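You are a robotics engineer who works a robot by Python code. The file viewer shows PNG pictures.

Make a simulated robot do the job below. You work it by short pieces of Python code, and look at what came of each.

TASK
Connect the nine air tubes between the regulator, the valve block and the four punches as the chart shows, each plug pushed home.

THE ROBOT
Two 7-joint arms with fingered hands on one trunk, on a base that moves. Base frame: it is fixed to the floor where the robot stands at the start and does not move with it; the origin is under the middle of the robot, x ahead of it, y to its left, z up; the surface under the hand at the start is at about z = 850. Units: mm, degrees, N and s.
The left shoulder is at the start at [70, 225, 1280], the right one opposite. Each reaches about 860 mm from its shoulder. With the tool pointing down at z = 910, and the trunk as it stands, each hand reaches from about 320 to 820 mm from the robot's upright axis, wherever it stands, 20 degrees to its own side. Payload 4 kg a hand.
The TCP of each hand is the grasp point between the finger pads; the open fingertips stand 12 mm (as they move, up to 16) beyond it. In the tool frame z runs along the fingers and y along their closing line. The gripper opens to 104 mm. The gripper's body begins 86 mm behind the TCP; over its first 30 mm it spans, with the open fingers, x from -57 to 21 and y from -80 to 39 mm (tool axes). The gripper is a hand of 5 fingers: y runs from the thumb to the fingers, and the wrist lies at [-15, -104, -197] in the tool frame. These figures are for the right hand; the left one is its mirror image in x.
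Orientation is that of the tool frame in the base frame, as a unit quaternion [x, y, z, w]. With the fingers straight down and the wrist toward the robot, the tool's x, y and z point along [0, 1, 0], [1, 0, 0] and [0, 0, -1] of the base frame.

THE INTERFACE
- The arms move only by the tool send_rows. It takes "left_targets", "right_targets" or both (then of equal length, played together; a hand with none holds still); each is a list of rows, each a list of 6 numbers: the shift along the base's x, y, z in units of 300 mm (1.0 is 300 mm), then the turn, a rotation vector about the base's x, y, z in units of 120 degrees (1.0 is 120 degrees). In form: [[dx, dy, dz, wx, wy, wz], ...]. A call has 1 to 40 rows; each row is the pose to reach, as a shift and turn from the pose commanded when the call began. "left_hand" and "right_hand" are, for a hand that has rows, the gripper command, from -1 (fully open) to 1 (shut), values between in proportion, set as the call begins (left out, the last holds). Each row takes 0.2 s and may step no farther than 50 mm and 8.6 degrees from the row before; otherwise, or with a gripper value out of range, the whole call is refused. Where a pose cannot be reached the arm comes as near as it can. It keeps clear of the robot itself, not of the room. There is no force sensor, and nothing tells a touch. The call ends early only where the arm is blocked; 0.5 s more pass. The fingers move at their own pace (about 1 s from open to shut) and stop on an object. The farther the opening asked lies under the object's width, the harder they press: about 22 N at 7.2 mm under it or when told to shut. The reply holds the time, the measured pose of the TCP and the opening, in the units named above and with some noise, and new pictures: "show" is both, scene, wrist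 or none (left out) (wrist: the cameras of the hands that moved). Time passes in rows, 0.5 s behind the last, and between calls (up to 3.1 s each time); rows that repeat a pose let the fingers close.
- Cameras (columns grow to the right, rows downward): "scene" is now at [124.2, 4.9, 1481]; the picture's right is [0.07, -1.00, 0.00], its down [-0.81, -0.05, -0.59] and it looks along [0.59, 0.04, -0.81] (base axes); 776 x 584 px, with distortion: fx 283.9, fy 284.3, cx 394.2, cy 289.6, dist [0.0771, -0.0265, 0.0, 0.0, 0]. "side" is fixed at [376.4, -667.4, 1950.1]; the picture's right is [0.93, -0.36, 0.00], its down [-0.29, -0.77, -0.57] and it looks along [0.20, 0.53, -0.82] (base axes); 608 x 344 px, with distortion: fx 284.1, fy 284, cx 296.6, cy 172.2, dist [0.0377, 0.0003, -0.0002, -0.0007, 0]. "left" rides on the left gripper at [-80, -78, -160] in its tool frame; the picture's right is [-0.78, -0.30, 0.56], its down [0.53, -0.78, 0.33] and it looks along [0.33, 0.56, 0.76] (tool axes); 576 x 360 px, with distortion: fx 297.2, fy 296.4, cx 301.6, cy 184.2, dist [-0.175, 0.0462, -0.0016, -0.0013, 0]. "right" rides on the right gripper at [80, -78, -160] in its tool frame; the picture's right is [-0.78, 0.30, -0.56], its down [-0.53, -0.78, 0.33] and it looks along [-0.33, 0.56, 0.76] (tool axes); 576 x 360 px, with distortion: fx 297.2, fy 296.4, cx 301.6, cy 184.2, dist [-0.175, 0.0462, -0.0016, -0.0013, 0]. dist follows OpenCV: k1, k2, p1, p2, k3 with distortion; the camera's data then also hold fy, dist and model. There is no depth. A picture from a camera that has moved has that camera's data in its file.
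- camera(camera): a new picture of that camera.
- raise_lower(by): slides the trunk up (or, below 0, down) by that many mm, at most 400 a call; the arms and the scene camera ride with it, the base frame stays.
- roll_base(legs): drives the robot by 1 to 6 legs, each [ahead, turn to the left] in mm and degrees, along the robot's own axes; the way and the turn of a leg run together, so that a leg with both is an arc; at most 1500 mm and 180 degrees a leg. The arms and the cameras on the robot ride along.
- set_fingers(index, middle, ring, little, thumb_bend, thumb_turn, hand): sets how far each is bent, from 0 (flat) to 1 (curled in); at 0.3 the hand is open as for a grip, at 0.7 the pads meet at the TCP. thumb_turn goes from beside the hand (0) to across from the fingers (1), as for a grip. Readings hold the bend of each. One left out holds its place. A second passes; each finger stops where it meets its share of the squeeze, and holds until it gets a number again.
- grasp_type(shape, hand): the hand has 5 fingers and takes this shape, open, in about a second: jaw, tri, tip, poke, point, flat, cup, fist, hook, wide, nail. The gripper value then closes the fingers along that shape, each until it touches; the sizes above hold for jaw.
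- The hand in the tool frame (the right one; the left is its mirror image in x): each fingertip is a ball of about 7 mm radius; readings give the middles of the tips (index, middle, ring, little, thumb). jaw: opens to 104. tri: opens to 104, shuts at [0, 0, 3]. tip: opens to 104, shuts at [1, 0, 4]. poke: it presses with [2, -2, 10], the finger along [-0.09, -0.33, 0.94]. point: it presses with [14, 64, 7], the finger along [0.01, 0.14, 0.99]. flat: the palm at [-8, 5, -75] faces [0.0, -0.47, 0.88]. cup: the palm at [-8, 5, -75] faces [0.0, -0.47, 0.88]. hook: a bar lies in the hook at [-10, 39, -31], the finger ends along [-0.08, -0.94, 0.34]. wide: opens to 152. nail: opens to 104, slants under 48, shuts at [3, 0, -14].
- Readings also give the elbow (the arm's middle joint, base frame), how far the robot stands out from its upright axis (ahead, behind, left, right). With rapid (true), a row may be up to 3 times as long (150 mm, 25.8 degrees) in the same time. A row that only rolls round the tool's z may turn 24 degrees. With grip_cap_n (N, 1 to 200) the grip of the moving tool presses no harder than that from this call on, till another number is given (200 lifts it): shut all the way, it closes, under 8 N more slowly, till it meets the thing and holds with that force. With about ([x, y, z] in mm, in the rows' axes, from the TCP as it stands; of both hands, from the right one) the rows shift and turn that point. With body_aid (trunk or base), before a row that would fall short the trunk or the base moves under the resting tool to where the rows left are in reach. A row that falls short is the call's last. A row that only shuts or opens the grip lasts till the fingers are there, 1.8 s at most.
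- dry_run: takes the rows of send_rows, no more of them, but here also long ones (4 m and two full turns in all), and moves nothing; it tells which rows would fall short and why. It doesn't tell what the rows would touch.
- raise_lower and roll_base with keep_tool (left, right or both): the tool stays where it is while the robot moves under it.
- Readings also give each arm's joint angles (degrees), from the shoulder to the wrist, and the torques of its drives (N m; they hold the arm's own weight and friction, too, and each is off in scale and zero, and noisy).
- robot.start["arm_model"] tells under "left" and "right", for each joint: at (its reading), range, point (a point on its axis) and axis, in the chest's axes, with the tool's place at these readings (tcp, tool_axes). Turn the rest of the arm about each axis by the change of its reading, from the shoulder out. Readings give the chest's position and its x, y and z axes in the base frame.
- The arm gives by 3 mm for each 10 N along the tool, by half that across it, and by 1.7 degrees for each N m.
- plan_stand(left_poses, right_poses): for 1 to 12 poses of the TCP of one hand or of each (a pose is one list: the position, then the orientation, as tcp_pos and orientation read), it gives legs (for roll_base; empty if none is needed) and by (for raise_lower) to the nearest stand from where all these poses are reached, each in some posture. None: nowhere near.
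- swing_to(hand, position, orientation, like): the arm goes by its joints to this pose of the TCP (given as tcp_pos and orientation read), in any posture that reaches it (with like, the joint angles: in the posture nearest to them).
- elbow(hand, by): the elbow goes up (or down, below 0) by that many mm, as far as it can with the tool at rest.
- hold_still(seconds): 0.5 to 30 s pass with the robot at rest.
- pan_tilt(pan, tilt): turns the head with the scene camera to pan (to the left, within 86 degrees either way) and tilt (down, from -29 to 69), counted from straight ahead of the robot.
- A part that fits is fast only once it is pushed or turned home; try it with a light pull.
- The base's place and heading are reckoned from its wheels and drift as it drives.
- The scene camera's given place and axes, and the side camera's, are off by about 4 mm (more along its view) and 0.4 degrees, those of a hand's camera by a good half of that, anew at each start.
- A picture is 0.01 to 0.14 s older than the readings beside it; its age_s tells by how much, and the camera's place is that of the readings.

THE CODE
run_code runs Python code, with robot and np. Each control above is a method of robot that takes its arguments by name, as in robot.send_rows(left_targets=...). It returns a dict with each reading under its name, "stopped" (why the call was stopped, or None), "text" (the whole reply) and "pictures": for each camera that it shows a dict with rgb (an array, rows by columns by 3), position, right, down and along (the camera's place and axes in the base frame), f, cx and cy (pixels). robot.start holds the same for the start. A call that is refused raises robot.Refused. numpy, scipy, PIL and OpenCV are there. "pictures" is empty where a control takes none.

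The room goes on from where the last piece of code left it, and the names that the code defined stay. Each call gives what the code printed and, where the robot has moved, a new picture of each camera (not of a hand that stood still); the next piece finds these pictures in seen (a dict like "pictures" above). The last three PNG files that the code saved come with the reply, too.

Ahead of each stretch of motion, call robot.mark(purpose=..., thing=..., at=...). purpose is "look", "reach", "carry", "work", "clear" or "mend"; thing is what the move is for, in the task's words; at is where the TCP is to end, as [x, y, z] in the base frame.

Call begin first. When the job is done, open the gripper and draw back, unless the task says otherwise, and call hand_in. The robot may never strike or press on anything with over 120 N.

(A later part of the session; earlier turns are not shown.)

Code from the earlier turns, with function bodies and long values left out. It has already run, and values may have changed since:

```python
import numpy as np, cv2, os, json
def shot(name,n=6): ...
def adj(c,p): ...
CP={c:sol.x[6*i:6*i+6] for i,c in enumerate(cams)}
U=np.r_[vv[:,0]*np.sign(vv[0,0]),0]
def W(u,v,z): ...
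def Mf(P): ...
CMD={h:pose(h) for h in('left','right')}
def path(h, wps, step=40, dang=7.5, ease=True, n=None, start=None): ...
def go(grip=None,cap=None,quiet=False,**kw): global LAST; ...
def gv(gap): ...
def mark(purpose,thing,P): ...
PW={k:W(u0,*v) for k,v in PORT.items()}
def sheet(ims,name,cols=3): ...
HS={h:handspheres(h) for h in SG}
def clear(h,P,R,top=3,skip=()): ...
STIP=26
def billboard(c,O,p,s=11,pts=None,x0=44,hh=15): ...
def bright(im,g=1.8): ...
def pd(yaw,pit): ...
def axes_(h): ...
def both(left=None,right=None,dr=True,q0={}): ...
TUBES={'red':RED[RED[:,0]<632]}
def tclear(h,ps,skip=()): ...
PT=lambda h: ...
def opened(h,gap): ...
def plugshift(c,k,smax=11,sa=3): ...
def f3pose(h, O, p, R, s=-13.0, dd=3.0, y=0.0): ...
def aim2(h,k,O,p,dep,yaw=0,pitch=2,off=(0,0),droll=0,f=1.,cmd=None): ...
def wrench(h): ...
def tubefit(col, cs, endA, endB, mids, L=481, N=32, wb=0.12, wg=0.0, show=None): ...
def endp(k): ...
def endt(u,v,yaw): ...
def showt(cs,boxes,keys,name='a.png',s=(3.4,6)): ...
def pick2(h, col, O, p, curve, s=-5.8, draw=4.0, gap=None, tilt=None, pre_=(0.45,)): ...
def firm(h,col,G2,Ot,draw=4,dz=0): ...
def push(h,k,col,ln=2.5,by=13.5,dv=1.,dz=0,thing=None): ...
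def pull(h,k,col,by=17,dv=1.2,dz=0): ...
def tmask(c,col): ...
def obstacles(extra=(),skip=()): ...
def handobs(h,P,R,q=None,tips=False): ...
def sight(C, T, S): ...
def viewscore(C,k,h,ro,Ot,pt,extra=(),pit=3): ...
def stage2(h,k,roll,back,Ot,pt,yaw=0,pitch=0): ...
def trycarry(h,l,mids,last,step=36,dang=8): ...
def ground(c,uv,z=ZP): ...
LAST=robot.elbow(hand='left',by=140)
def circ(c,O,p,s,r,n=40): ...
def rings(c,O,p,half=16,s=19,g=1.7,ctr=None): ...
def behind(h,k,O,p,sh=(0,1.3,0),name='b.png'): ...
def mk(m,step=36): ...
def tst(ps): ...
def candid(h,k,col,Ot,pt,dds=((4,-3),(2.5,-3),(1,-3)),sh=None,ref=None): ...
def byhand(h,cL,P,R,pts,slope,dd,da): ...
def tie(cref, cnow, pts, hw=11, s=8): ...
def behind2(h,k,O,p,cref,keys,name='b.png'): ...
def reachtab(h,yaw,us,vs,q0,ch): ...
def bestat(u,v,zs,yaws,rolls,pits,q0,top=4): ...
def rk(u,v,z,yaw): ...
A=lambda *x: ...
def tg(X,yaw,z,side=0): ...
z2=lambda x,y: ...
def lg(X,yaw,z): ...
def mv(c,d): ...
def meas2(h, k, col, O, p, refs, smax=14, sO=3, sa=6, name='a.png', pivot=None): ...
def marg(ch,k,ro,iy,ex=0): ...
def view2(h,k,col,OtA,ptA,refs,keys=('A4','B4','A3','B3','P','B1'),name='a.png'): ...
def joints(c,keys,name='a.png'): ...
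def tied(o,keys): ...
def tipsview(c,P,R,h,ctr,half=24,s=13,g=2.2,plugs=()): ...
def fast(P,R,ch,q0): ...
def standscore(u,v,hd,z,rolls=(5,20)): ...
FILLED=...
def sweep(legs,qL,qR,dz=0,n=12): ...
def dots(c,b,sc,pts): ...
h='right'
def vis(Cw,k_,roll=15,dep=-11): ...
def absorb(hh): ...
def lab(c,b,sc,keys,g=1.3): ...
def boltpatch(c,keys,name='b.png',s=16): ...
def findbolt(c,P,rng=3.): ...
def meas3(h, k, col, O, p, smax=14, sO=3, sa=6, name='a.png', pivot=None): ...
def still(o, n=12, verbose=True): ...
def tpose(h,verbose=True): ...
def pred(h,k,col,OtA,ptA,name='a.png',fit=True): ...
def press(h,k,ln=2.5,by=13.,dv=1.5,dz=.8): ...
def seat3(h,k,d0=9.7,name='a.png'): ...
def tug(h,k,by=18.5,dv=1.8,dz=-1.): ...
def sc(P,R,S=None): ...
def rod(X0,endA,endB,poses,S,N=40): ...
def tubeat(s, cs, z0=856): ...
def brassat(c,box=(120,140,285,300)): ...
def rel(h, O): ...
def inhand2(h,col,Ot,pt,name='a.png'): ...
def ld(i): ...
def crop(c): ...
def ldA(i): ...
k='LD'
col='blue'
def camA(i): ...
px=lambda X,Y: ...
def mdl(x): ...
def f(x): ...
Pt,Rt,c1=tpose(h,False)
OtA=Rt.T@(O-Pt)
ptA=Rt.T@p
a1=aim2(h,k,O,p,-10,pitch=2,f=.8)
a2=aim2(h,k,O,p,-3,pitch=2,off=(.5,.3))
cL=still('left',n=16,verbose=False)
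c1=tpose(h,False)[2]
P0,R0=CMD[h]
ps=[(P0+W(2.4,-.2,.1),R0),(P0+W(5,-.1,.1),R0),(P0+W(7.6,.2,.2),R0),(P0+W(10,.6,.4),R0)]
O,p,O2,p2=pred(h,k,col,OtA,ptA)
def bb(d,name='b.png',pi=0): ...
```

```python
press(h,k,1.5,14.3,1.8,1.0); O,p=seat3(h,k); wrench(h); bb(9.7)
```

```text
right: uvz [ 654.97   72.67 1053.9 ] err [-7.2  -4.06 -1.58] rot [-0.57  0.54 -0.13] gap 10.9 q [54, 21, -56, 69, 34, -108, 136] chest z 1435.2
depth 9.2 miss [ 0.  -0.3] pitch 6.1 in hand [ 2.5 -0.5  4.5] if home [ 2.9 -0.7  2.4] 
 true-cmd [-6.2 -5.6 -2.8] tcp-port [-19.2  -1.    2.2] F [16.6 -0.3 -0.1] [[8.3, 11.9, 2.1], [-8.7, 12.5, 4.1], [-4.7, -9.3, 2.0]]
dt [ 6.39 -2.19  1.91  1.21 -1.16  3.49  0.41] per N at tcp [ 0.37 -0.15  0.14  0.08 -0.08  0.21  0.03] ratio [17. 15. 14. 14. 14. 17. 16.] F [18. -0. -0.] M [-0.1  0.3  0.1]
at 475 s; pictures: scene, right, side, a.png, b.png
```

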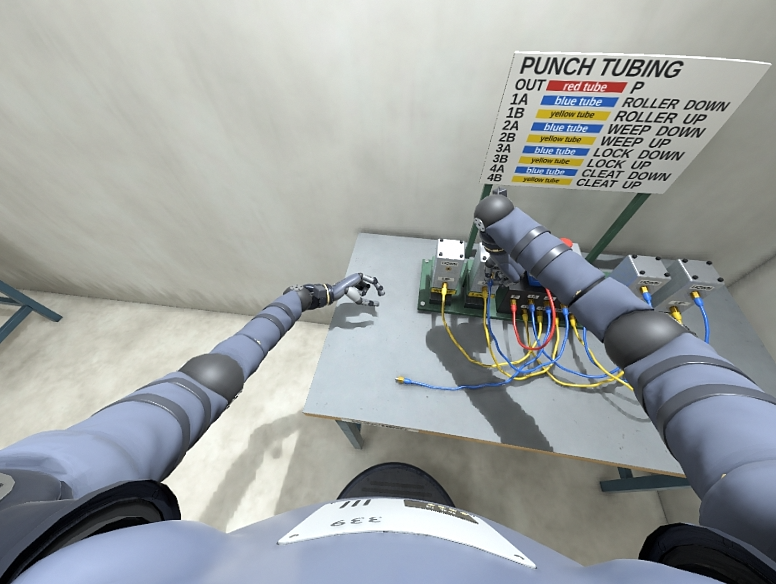

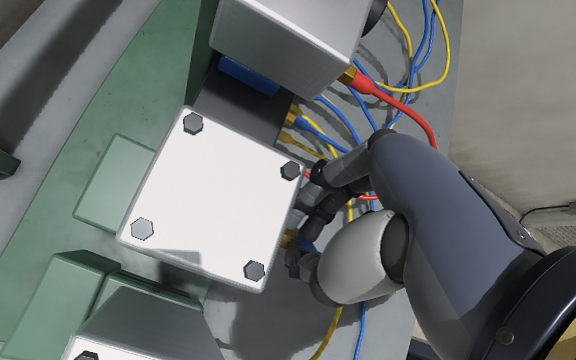

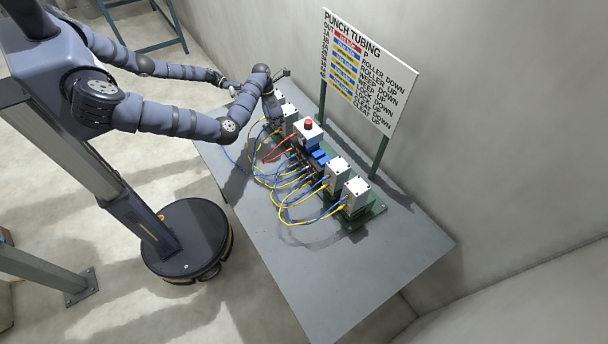

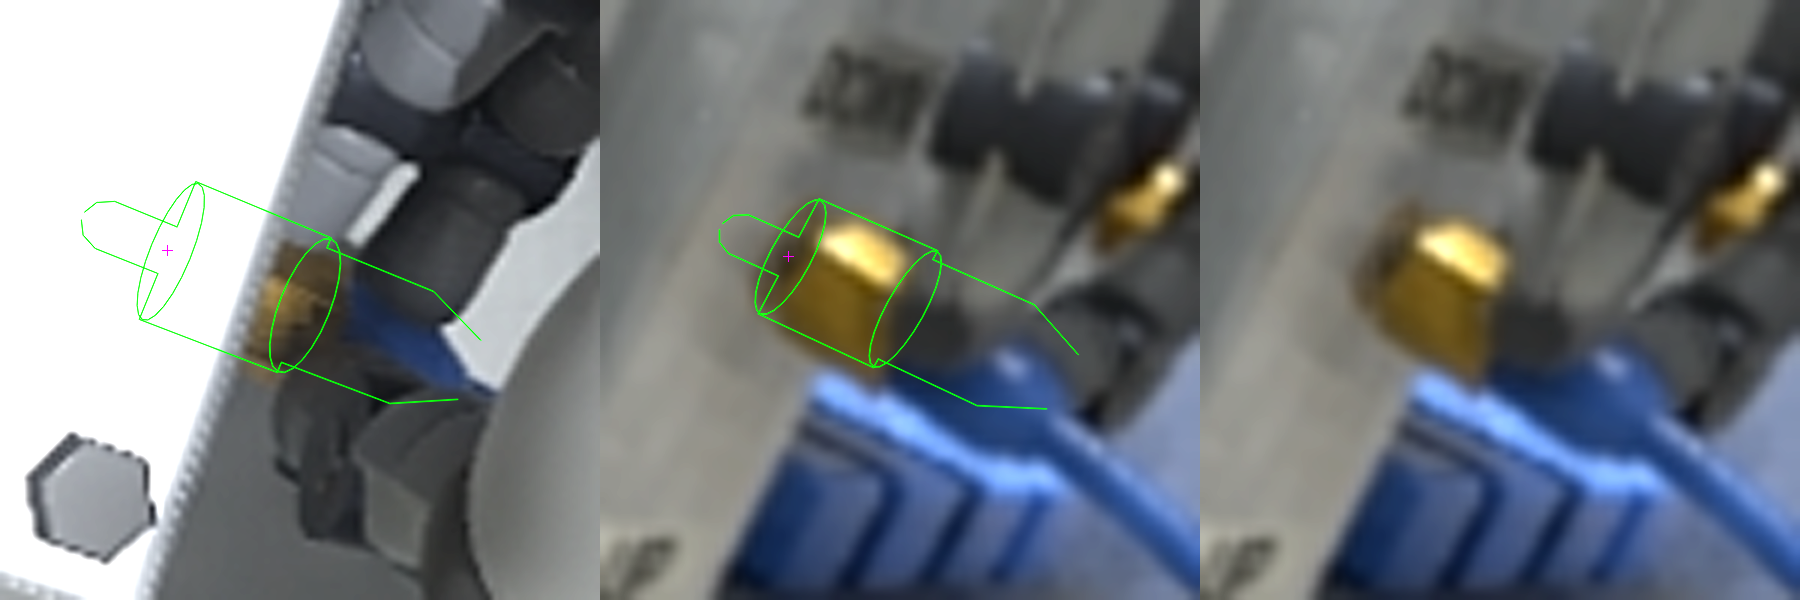

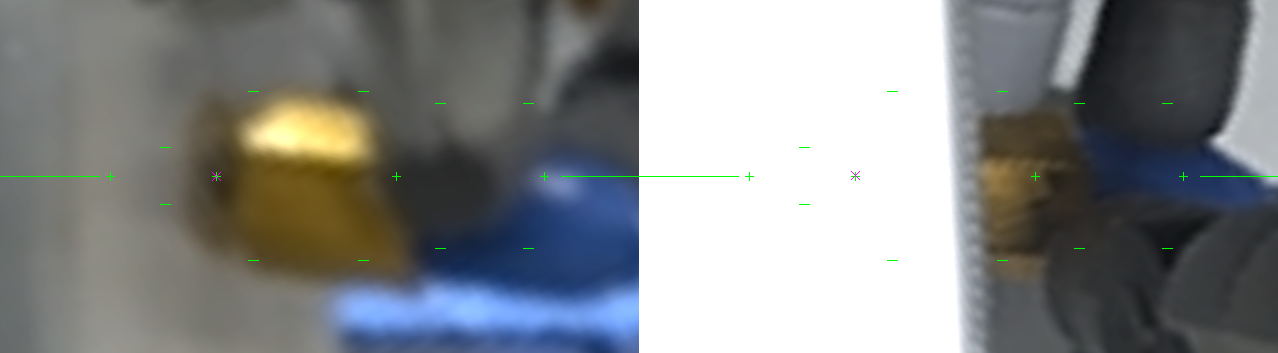

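```python
P0,R0=CMD[h]; P1=P0+W(-9.5,-2.2,0); mark('mend','blue tube: LOCK DOWN',P1); go(right=[(P0+(P1-P0)*f,R0) for f in(.55,1)])
O,p=seat3(h,k,7); bb(6.7,pi=0)
```

```text
right: uvz [ 652.47   72.13 1054.8 ] err [-0.19 -2.4  -0.68] rot [-0.32  0.1   0.17] gap 10.6 q [53, 22, -56, 72, 34, -108, 136] chest z 1436.3
depth 7.2 miss [ 0.  -0.2] pitch 6.7 in hand [ 3.1 -0.5  5.4] if home [ 5.5 -1.1  3. ] 
 true-cmd [ 0.7 -3.7 -2.3] tcp-port [-21.8  -1.3   2.8] F [ 4.6 -0.9 -0.2] [[9.1, 11.0, 2.4], [-8.9, 11.3, 2.8], [-2.6, -9.1, 0.9]]
at 476 s; pictures: scene, side, a.png, b.png
```

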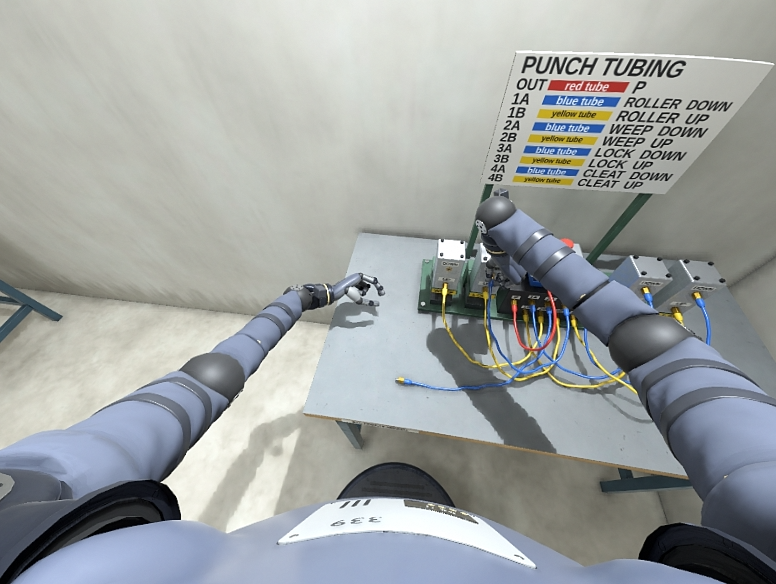

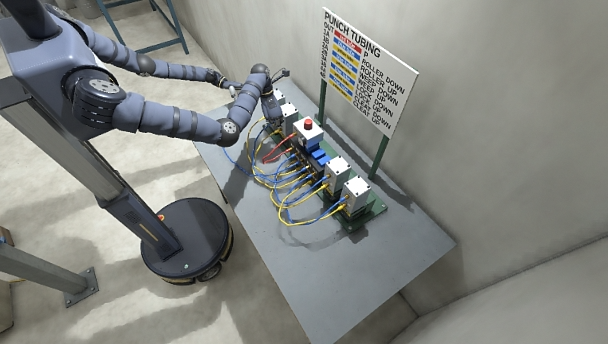

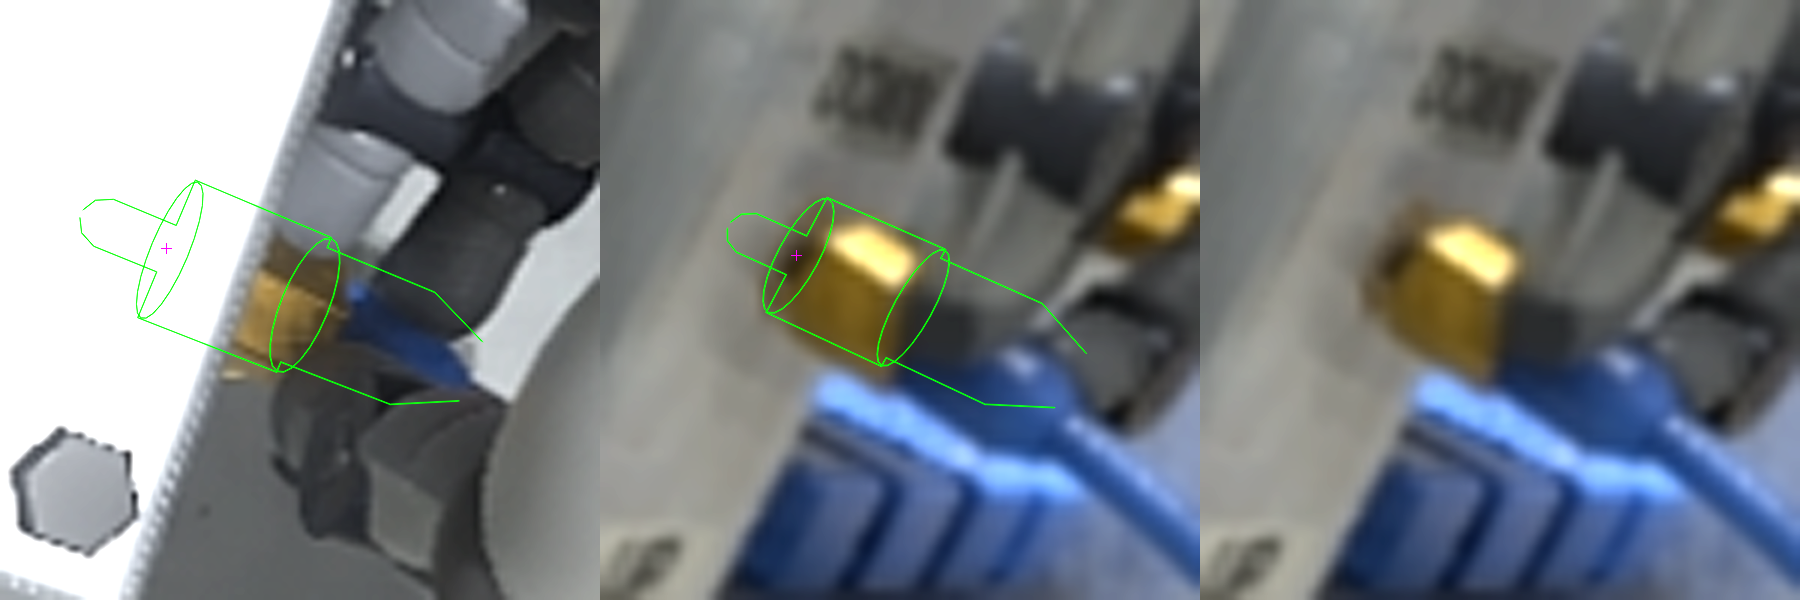

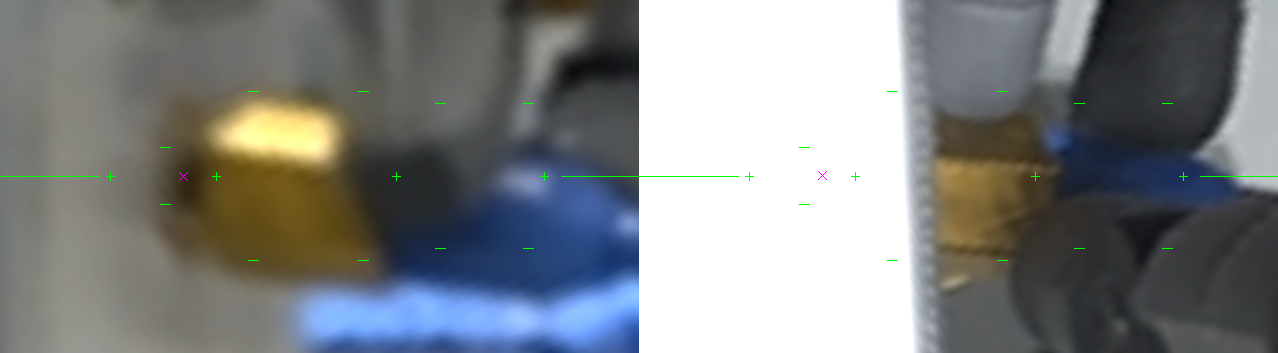

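```python
P0,R0=CMD[h]; e0=W(2.7,-3.1,-2.3); pp=pd(-2,8); Oe=PW[k]+pp*(6.7-STIP)
Pn,_=f3pose(h,Oe,pp,R0); Pn=Pn-e0; print(Mf(Pn-P0),tclear(h,[(Pn+e0,R0)],skip=('bd',))['y2'])
mark('mend','blue tube: LOCK DOWN',Pn); go(right=[(P0+W(-1.5,0,0),R0),(P0+(Pn-P0)*.5,R0),(Pn,R0)],grip=gv(23)); r0=LAST
O,p=seat3(h,k,6.7); bb(6.7,pi=8)
```

```text
[-12.63   1.06  -4.33] (49, 0)
right: uvz [ 641.77   75.11 1048.8 ] err [ 1.74 -0.48 -2.35] rot [-0.24 -0.24  0.02] gap 23.9 q [51, 23, -55, 75, 33, -109, 138] chest z 1434.8
depth 5.3 miss [ 0.  -0.1] pitch 5.9 in hand [11.8 -1.6  0.1] if home [16.  -2.5 -2.1] 
 true-cmd [ 2.7 -3.8 -2.9] tcp-port [-32.5  -0.3  -2.2] F [0. 0. 0.] [[9.2, 17.8, 3.4], [-8.2, 18.4, 3.6], [-0.4, -19.5, 2.6]]
at 477 s; pictures: scene, right, side, a.png, b.png
```

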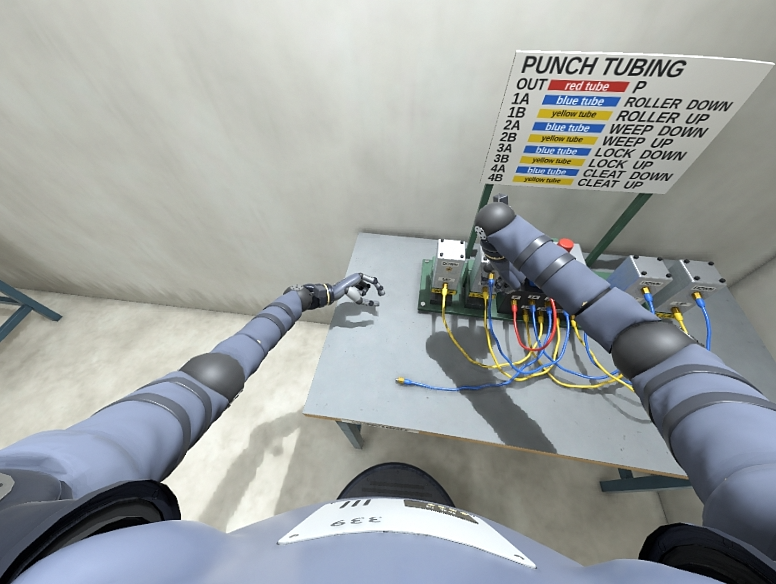

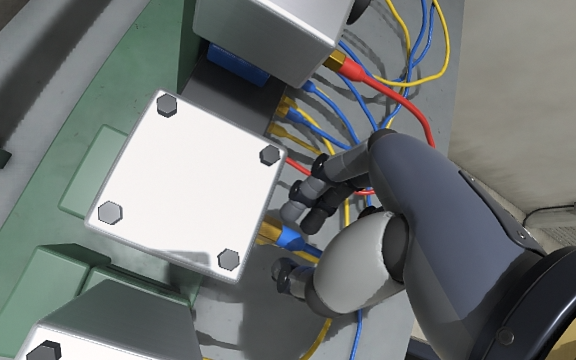

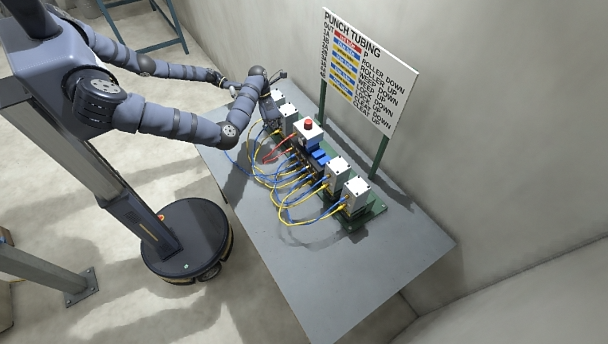

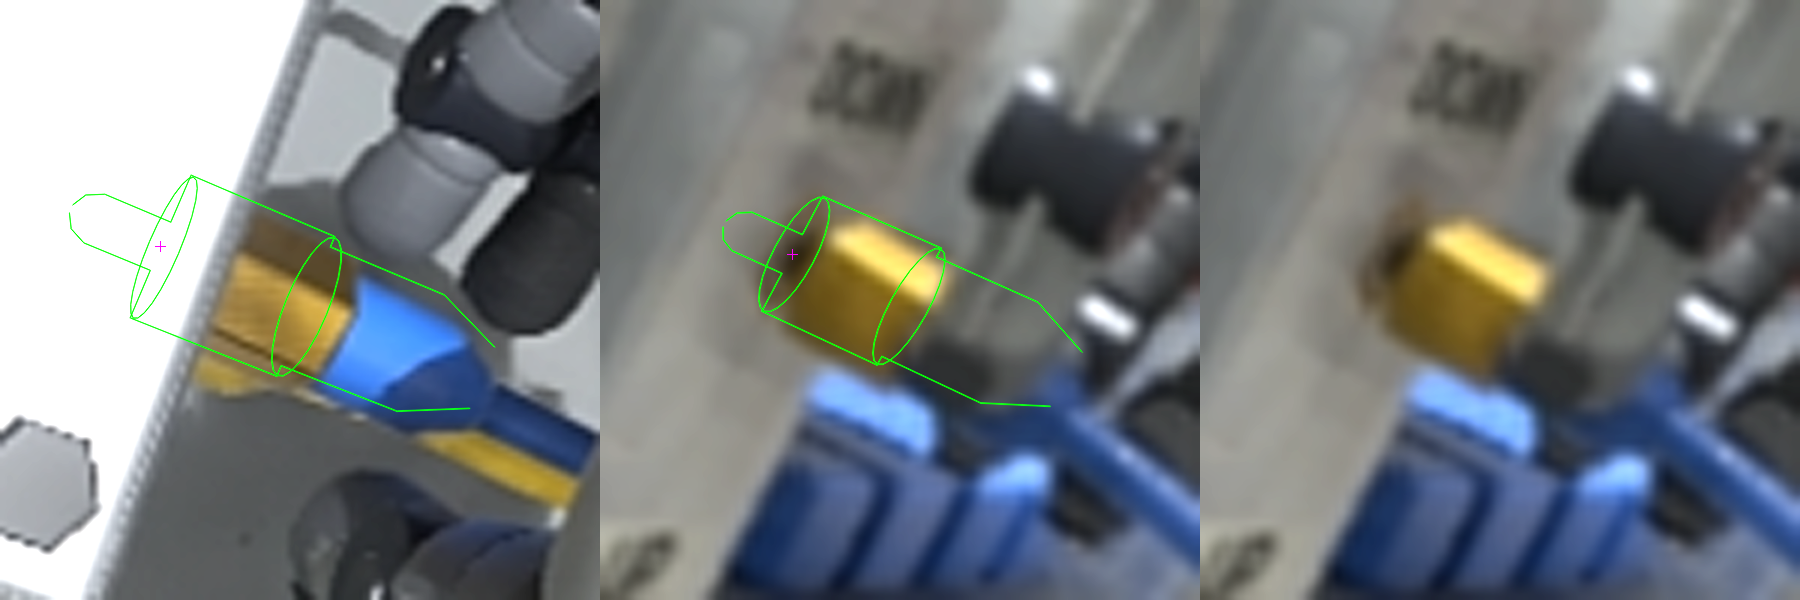

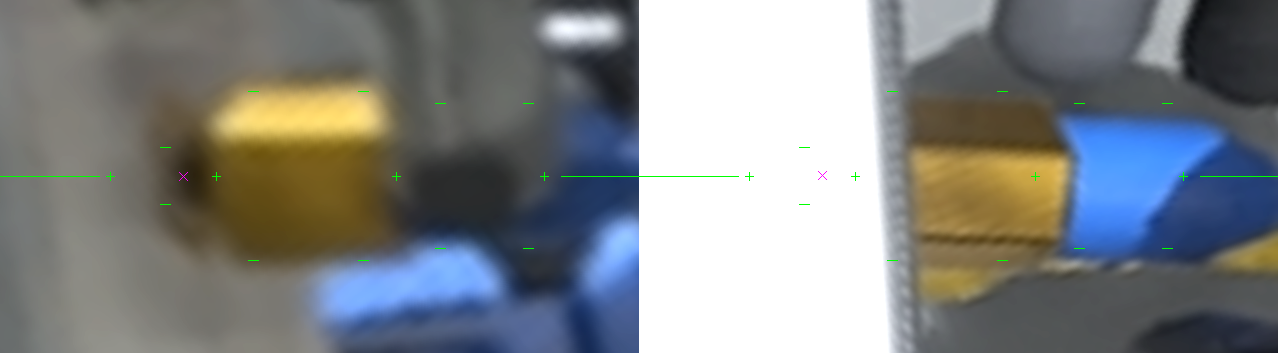

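```python
P0,R0=CMD[h]; P1=P0+W(0,.8,0); mark('mend','blue tube: LOCK DOWN',P1+W(2,-.8,4)); go(right=[(P1,R0)]*2,grip=1); print(LAST[h+'_fingertips'])
go(right=[(P1+W(.8,-.3,2),R0),(P1+W(2,-.6,3.8),R0)])
O,p=seat3(h,k,6); bb(6,pi=0)
```

```text
right: uvz [ 642.03   74.02 1047.5 ] err [ 1.99 -2.37 -3.65] rot [-0.22 -0.13  0.04] gap 6.2 q [51, 23, -55, 75, 33, -109, 138] chest z 1434.8
[[8.5, 9.8, 4.2], [-8.1, 9.0, 4.2], [-25.1, -6.8, -62.5], [-36.9, -8.0, -67.9], [-0.1, -10.5, 1.7]]
right: uvz [ 642.12   74.82 1051.8 ] err [ 0.08 -0.97 -3.15] rot [-0.19  0.08  0.18] gap 5.6 q [52, 24, -57, 75, 35, -109, 138] chest z 1434.7
depth 5.4 miss [-0.  0.] pitch -0.5 in hand [12.  -0.9  0.2] if home [16.3 -1.2  0.4] 
 true-cmd [ 0.5 -3.3 -4. ] tcp-port [-32.6   0.4   0.5] F [ 5.8 -0.8  2.2] [[8.9, 9.8, 3.3], [-10.0, 7.3, 5.1], [0.1, -10.5, 1.7]]
at 480 s; pictures: scene, right, side, a.png, b.png
```

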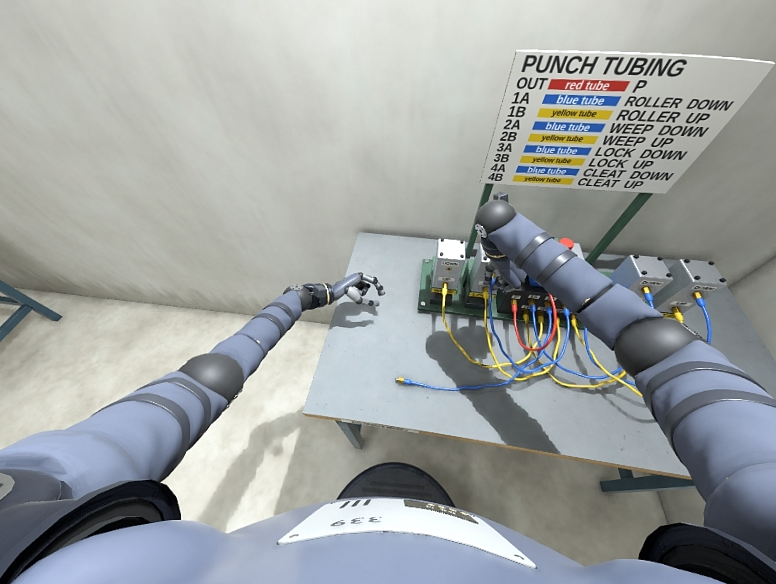

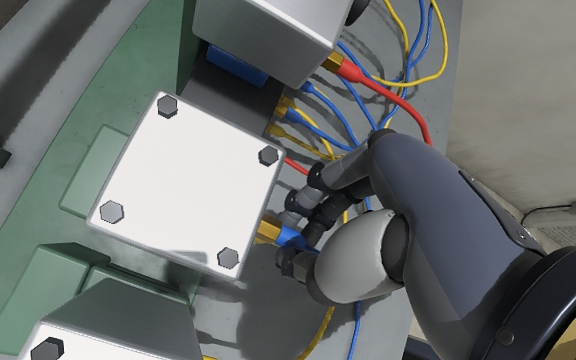

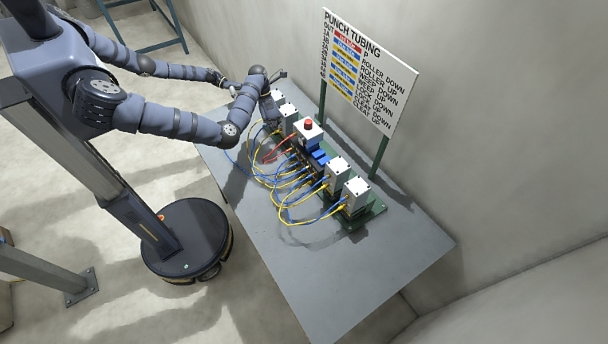

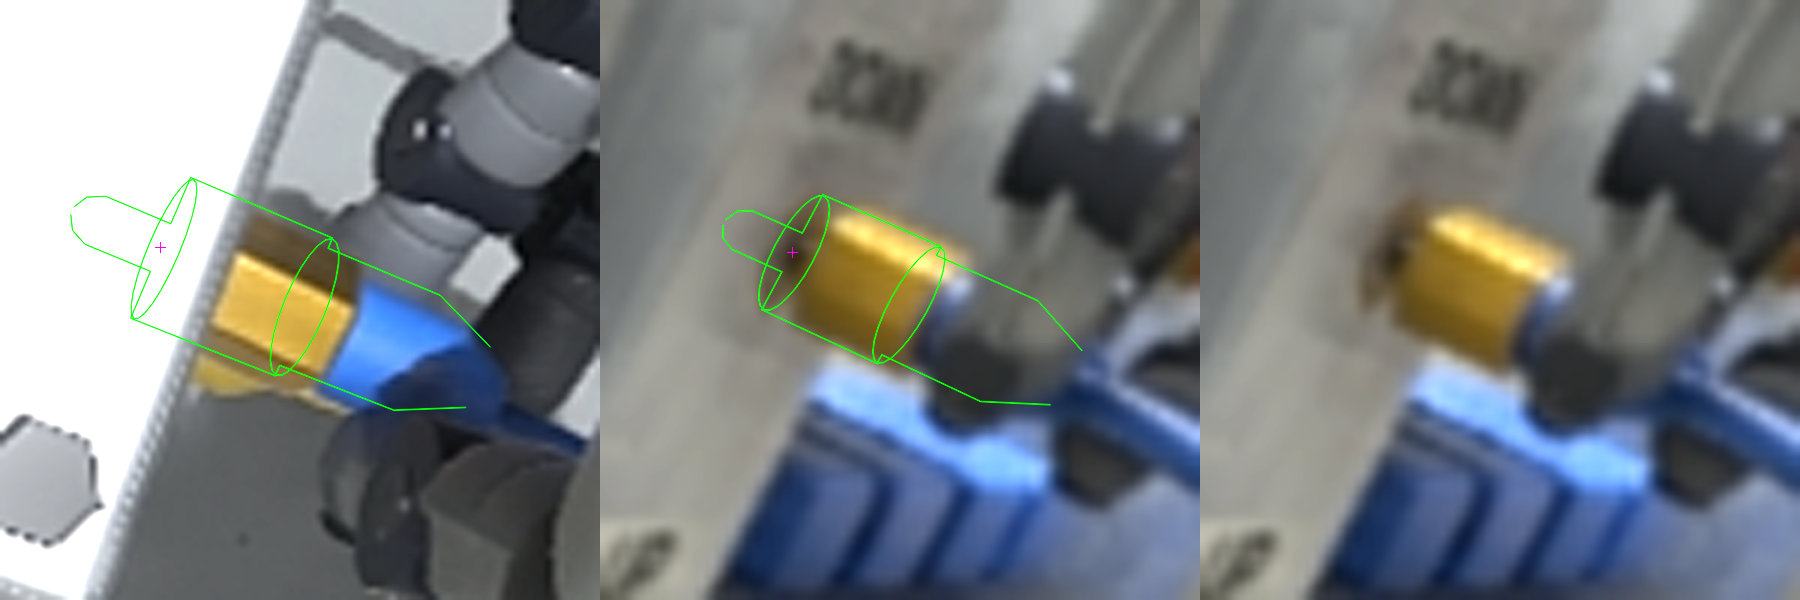

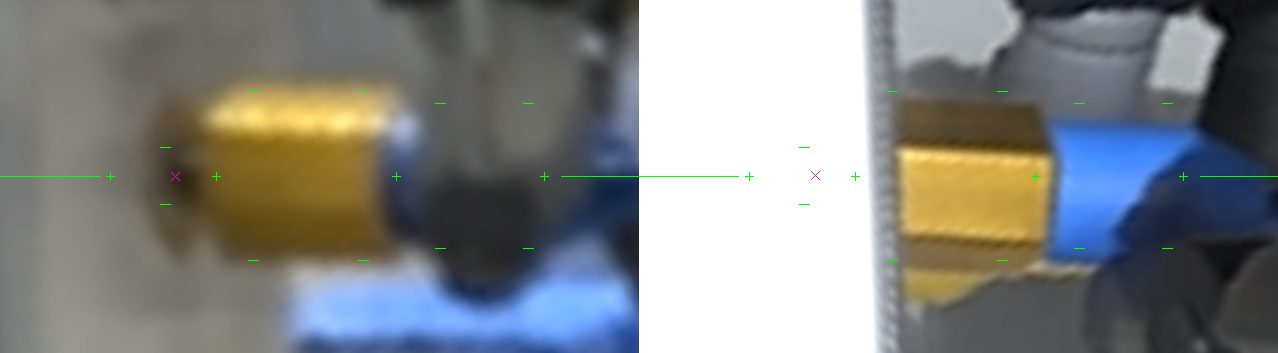

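```python
P0,R0=CMD[h]; D=W(12.5,.3,.3); ps=[(P0+f*D,R0) for f in(.25,.5,.77,1)]
mark('work','blue tube: LOCK DOWN',ps[-1][0]); go(right=ps); O,p=seat3(h,k); wrench(h); bb(9.7)
```

```text
right: uvz [ 648.    73.2 1051.3] err [-6.54 -2.89 -3.95] rot [-0.34  0.58  0.12] gap 5.6 q [53, 22, -57, 72, 35, -108, 137] chest z 1434.8
depth 10.4 miss [ 0.  -0.1] pitch -0.1 in hand [11.  -1.   0.5] if home [10.4 -1.   0.4] 
 true-cmd [-6.  -4.  -4.2] tcp-port [-26.7   0.    0.6] F [17.1 -2.2  2.8] [[8.9, 9.8, 3.3], [-10.0, 7.3, 5.1], [-0.9, -11.8, 2.7]]
dt [ 8.29 -1.32  3.16  0.57 -1.83  3.07  0.38] per N at tcp [ 0.37 -0.14  0.15  0.07 -0.09  0.21  0.03] ratio [22.  9. 21.  8. 21. 15. 15.] F [21. -2.  2.] M [ 0.   1.2 -0.2]
at 481 s; pictures: scene, right, side, a.png, b.png
```

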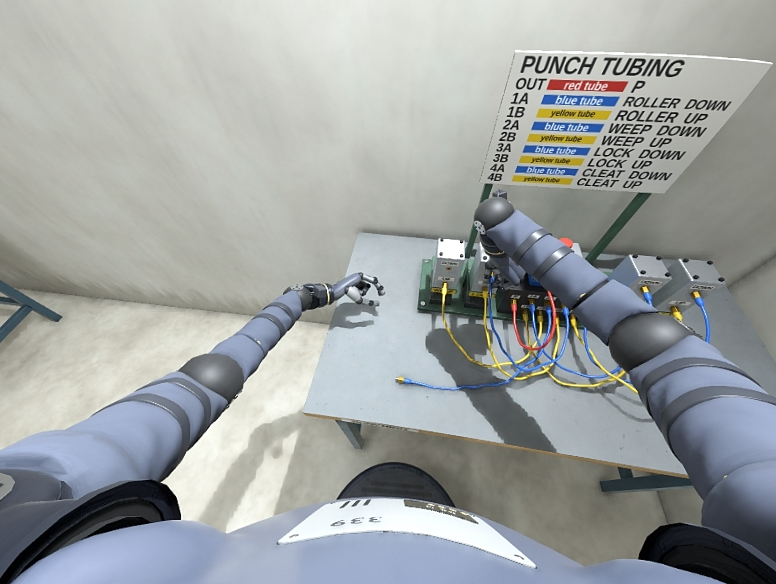

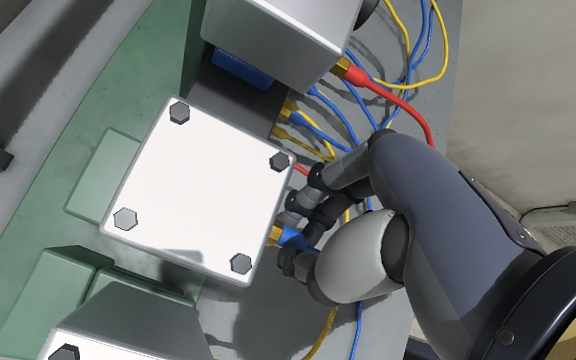

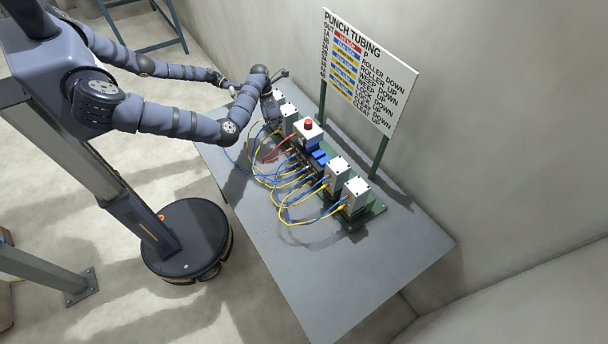

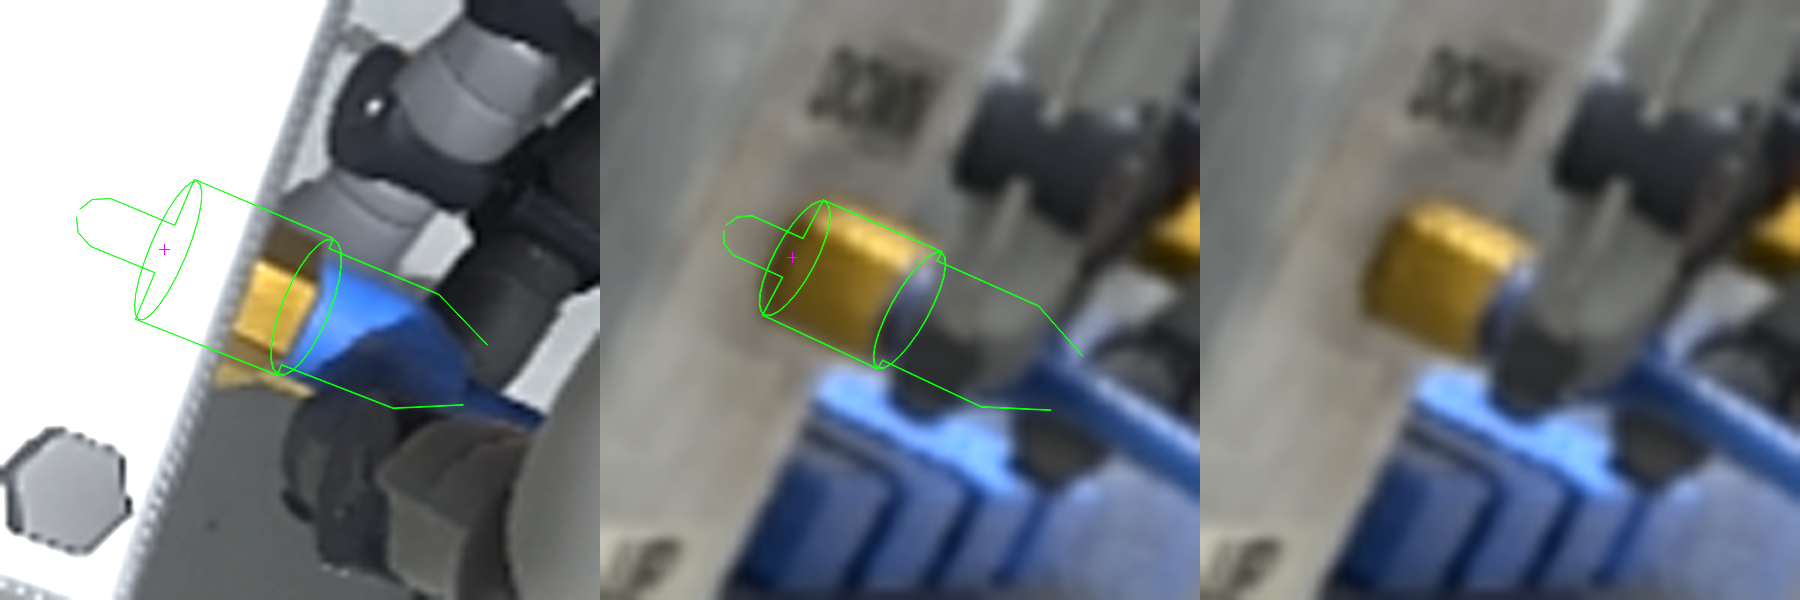

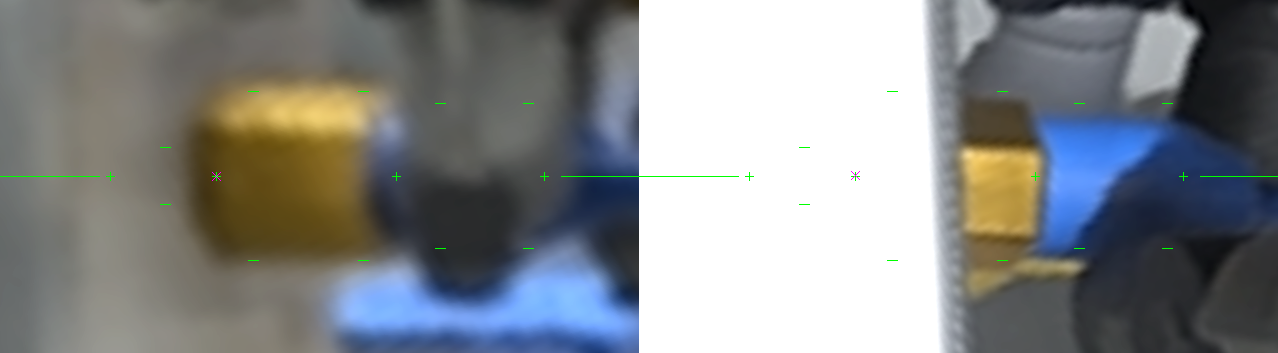

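```python
tug(h,k,16,2.2,-.3); O,p=seat3(h,k); wrench(h); bb(9.7)
```

```text
right: uvz [ 645.31   73.54 1051.2 ] err [ 6.77 -0.35 -3.75] rot [-0.03 -0.3   0.14] gap 5.4 q [52, 24, -56, 76, 35, -109, 138] chest z 1434.3
depth 9.4 miss [-0.   0.1] pitch -1.8 in hand [12.5 -1.8  0.7] if home [12.8 -1.7  1.2] 
 true-cmd [ 7.5 -2.4 -3.5] tcp-port [-29.2  -0.6   1.1] F [-7.1  2.3  2. ] [[10.6, 10.5, 2.8], [-9.6, 7.5, 4.4], [1.2, -11.2, 2.4]]
dt [-1.75 -0.75 -0.39  0.    0.99 -1.61 -0.31] per N at tcp [ 0.37 -0.14  0.15  0.06 -0.09  0.2   0.03] ratio [ -5.   5.  -3.   0. -11.  -8. -12.] F [-4.  3.  2.] M [ 0.1  0.9 -0.3]
at 482 s; pictures: scene, left, side, a.png, b.png
```

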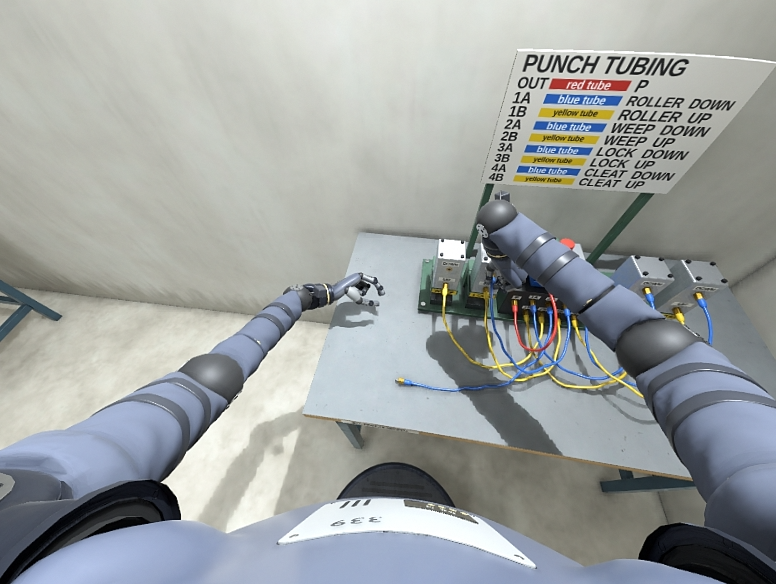

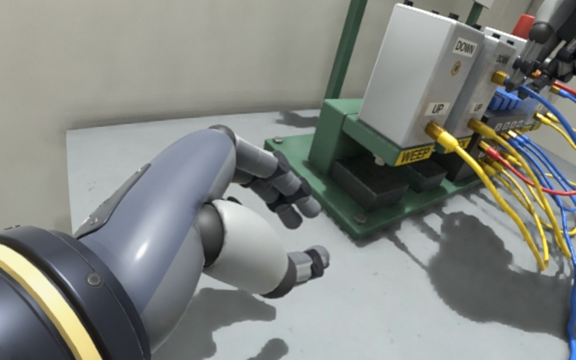

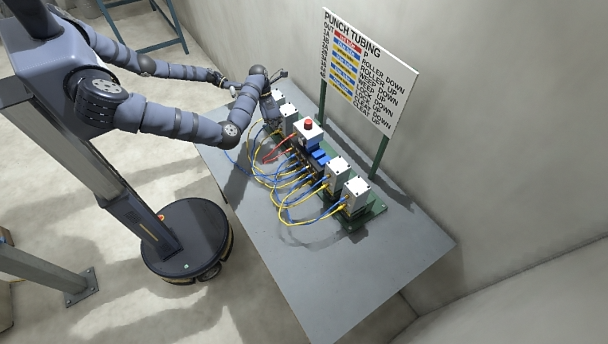

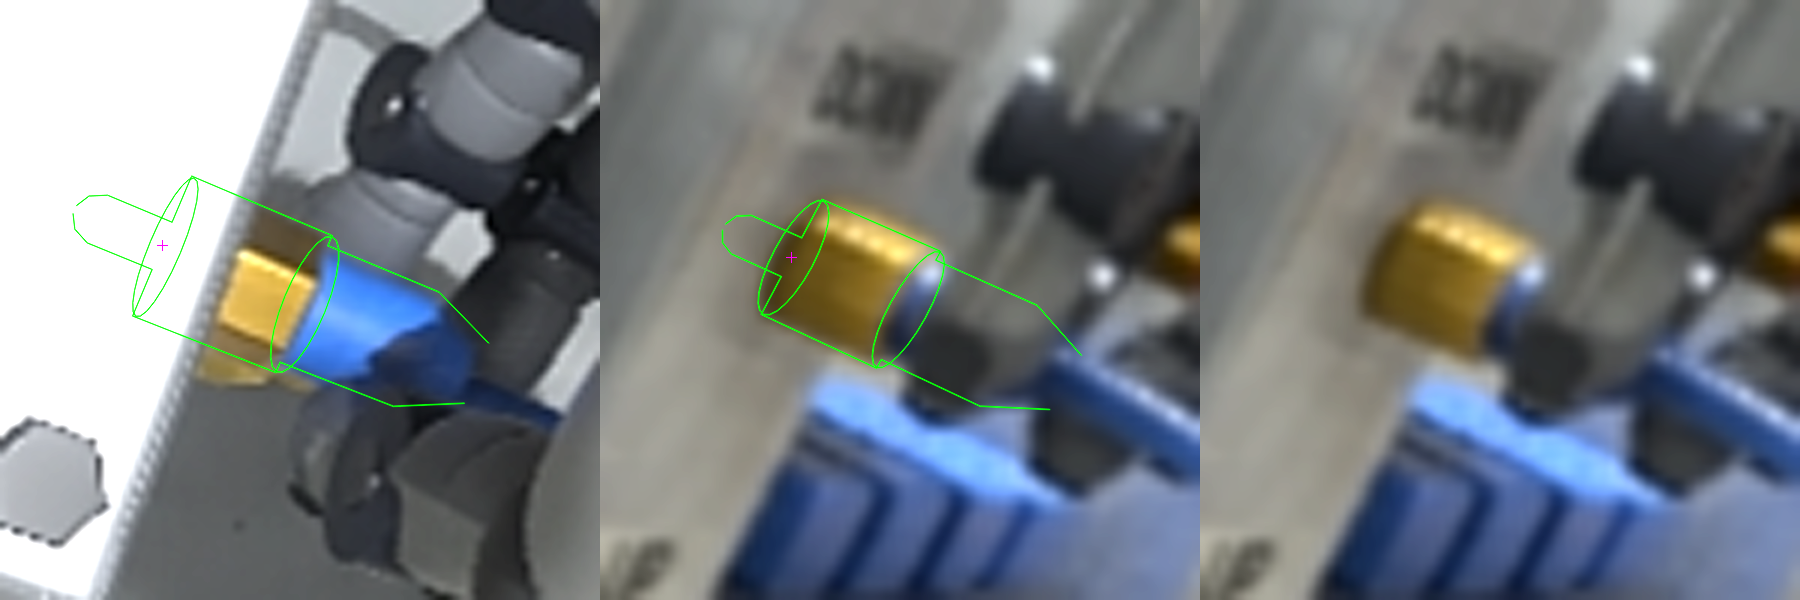

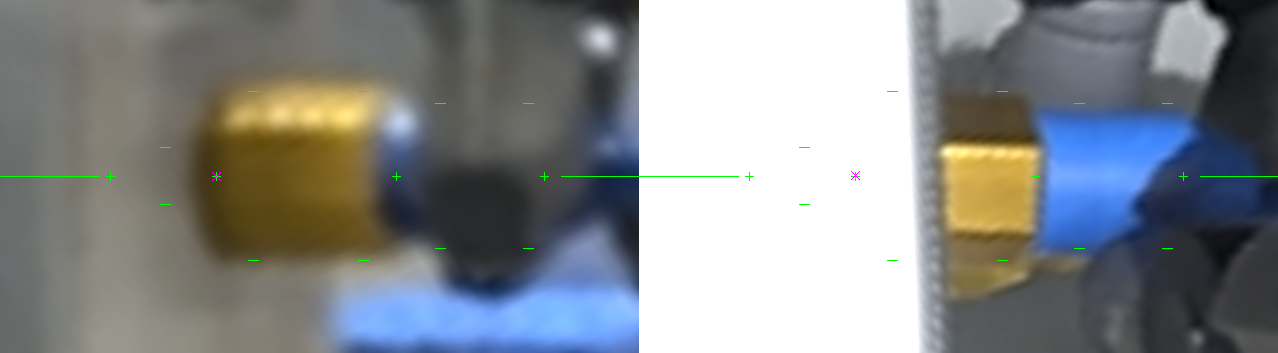

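```python
FILLED.append('LD') if isinstance(FILLED,list) else FILLED.add('LD')
cS=adj(shot('scene',12),CP['scene']); cL=still('left',verbose=False)
TUBES['bd']=tubefit('blue',[cS,cL],endp('A3'),endp('LD'),[(580,-150,940),(520,-125,915),(470,-65,895),(465,-10,915),(510,40,975),(575,68,1030)])
print(np.round(TUBES['bd'][::7]).astype(int).tolist())
P0,R0=CMD[h]; e0=W(2.3,-2.6,-2.3); pp=pd(-3,6); Oe=PW['WU']+pp*(8.7-STIP); Pn,_=f3pose(h,Oe,pp,R0,s=-12.5,dd=2.); Pn=Pn-e0
keep=HS[h]; HS[h]=opened(h,23); st=(P0+W(2,0,1),R0)
wps=[(P0+W(-6,-2,20),R0),(P0+W(-12,40,26),R0),(Pn+W(-6,-10,48),R0),(Pn+W(-1,-4,18),R0),(Pn,R0)]
ps=path(h,wps,step=30,start=st); qs=both(right=ps); tr=[(P+e0,R) for P,R in ps]
print(tclear(h,tr)); print([clear(h,*q,top=1)[0] for q in tr]); print([Mf(q[0]).round().tolist() for q in tr]); HS[h]=keep
print(axes_(h)@R0.T@U)
```

```text
[[638, -152, 951], [588, -149, 945], [546, -135, 923], [515, -106, 896], [498, -61, 887], [501, -14, 904], [516, 20, 937], [532, 45, 978], [555, 67, 1017], [595, 74, 1044]]
right 8 margin 11 end q [ 64   9 -88  56  56 -92 153] clear (-0.5, 'plugWU', 24)
arms apart 143 at 7
['every row is in reach']
{'red': (67, 0), 'y3': (191, 0), 'bb': (151, 0), 'y4': (280, 0), 'ba': (253, 0), 'y2': (63, 7), 'y1': (9, 6), 'bc': (181, 0), 'bd': (13, 1)}
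[(6.8, 'plugLD', 24), (5.5, 'plugLD', 24), (19.3, 'plugLD', 22), (27.9, 'W', 31), (21.3, 'W', 32), (14.2, 'W', 33), (2.9, 'plugWU', 25), (1.4, 'plugWU', 25)]
[[637.0, 69.0, 1068.0], [629.0, 91.0, 1078.0], [630.0, 120.0, 1078.0], [634.0, 145.0, 1065.0], [638.0, 166.0, 1045.0], [642.0, 177.0, 1018.0], [645.0, 181.0, 994.0], [645.0, 183.0, 984.0]]
[ 0.99 -0.11 -0.  ]
at 482 s; pictures: scene, side
```

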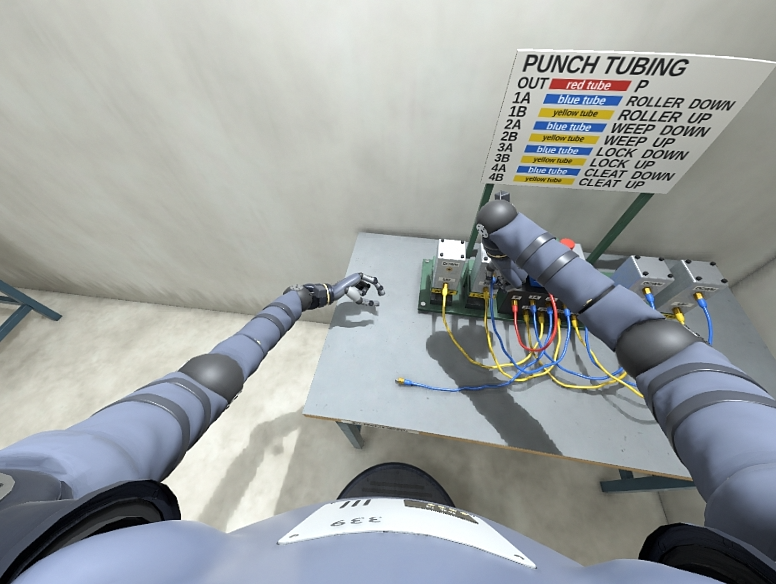

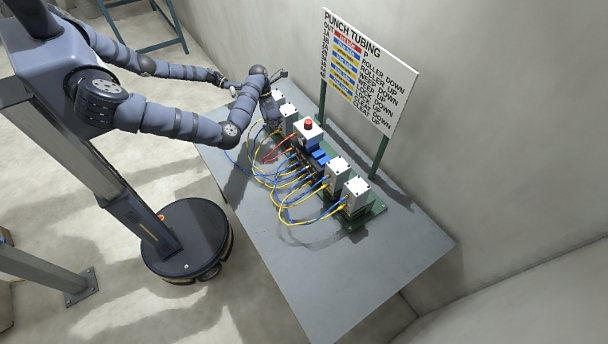

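```python
wps=[(P0+W(-5,-4,29),R0),(P0+W(-12,35,36),R0),(Pn+W(-6,-12,55),R0),(Pn+W(-1,-4,20),R0),(Pn,R0)]
mark('clear','blue tube: LOCK DOWN',wps[0][0]); go(right=[(P0+W(3,.5,0),R0),(P0+W(2,.5,1),R0)],grip=gv(23),quiet=True)
ps=path(h,wps,step=26); keep=HS[h]; HS[h]=opened(h,23); print([clear(h,P+e0,R,top=1)[0][0] for P,R in ps]); HS[h]=keep
k='WU'; col='yellow'; mark('mend','yellow tube: WEEP UP',Pn); go(right=ps); r0=LAST
O,p=seat3(h,k,9); bb(9.7,pi=0)
cL=still('left',n=16); print([(k_,Mf(plugshift(cL,k_)[0]).round(1).tolist()) for k_ in('LD',)])
```

```text
[5.1, 14.3, 16.1, 25.0, 28.1, 25.0, 18.1, 10.6, 2.3, 1.4]
right: uvz [645.06 183.22 984.5 ] err [ 2.25 -2.55 -2.18] rot [-0.32 -0.02  0.16] gap 23.5 q [53, 5, -63, 53, 31, -99, 143] chest z 1436.8
depth 7.8 miss [ 0.  -0.1] pitch 8.3 in hand [10.9 -2.6  0.3] if home [12.6 -2.3 -2.6] 
 true-cmd [ 3.3 -4.  -3.9] tcp-port [-29.1  -0.3  -2.7] F [0. 0. 0.] [[9.5, 19.3, 2.7], [-8.5, 18.7, 4.6], [0.3, -20.1, 3.4]]
still [[1.23, 0.08, 0.92], [0.02, 0.07, 0.98], [0.26, -0.19, 1.0]]
[('LD', [0.0, 0.0, 0.0])]
at 486 s; pictures: scene, right, side, a.png, b.png
```

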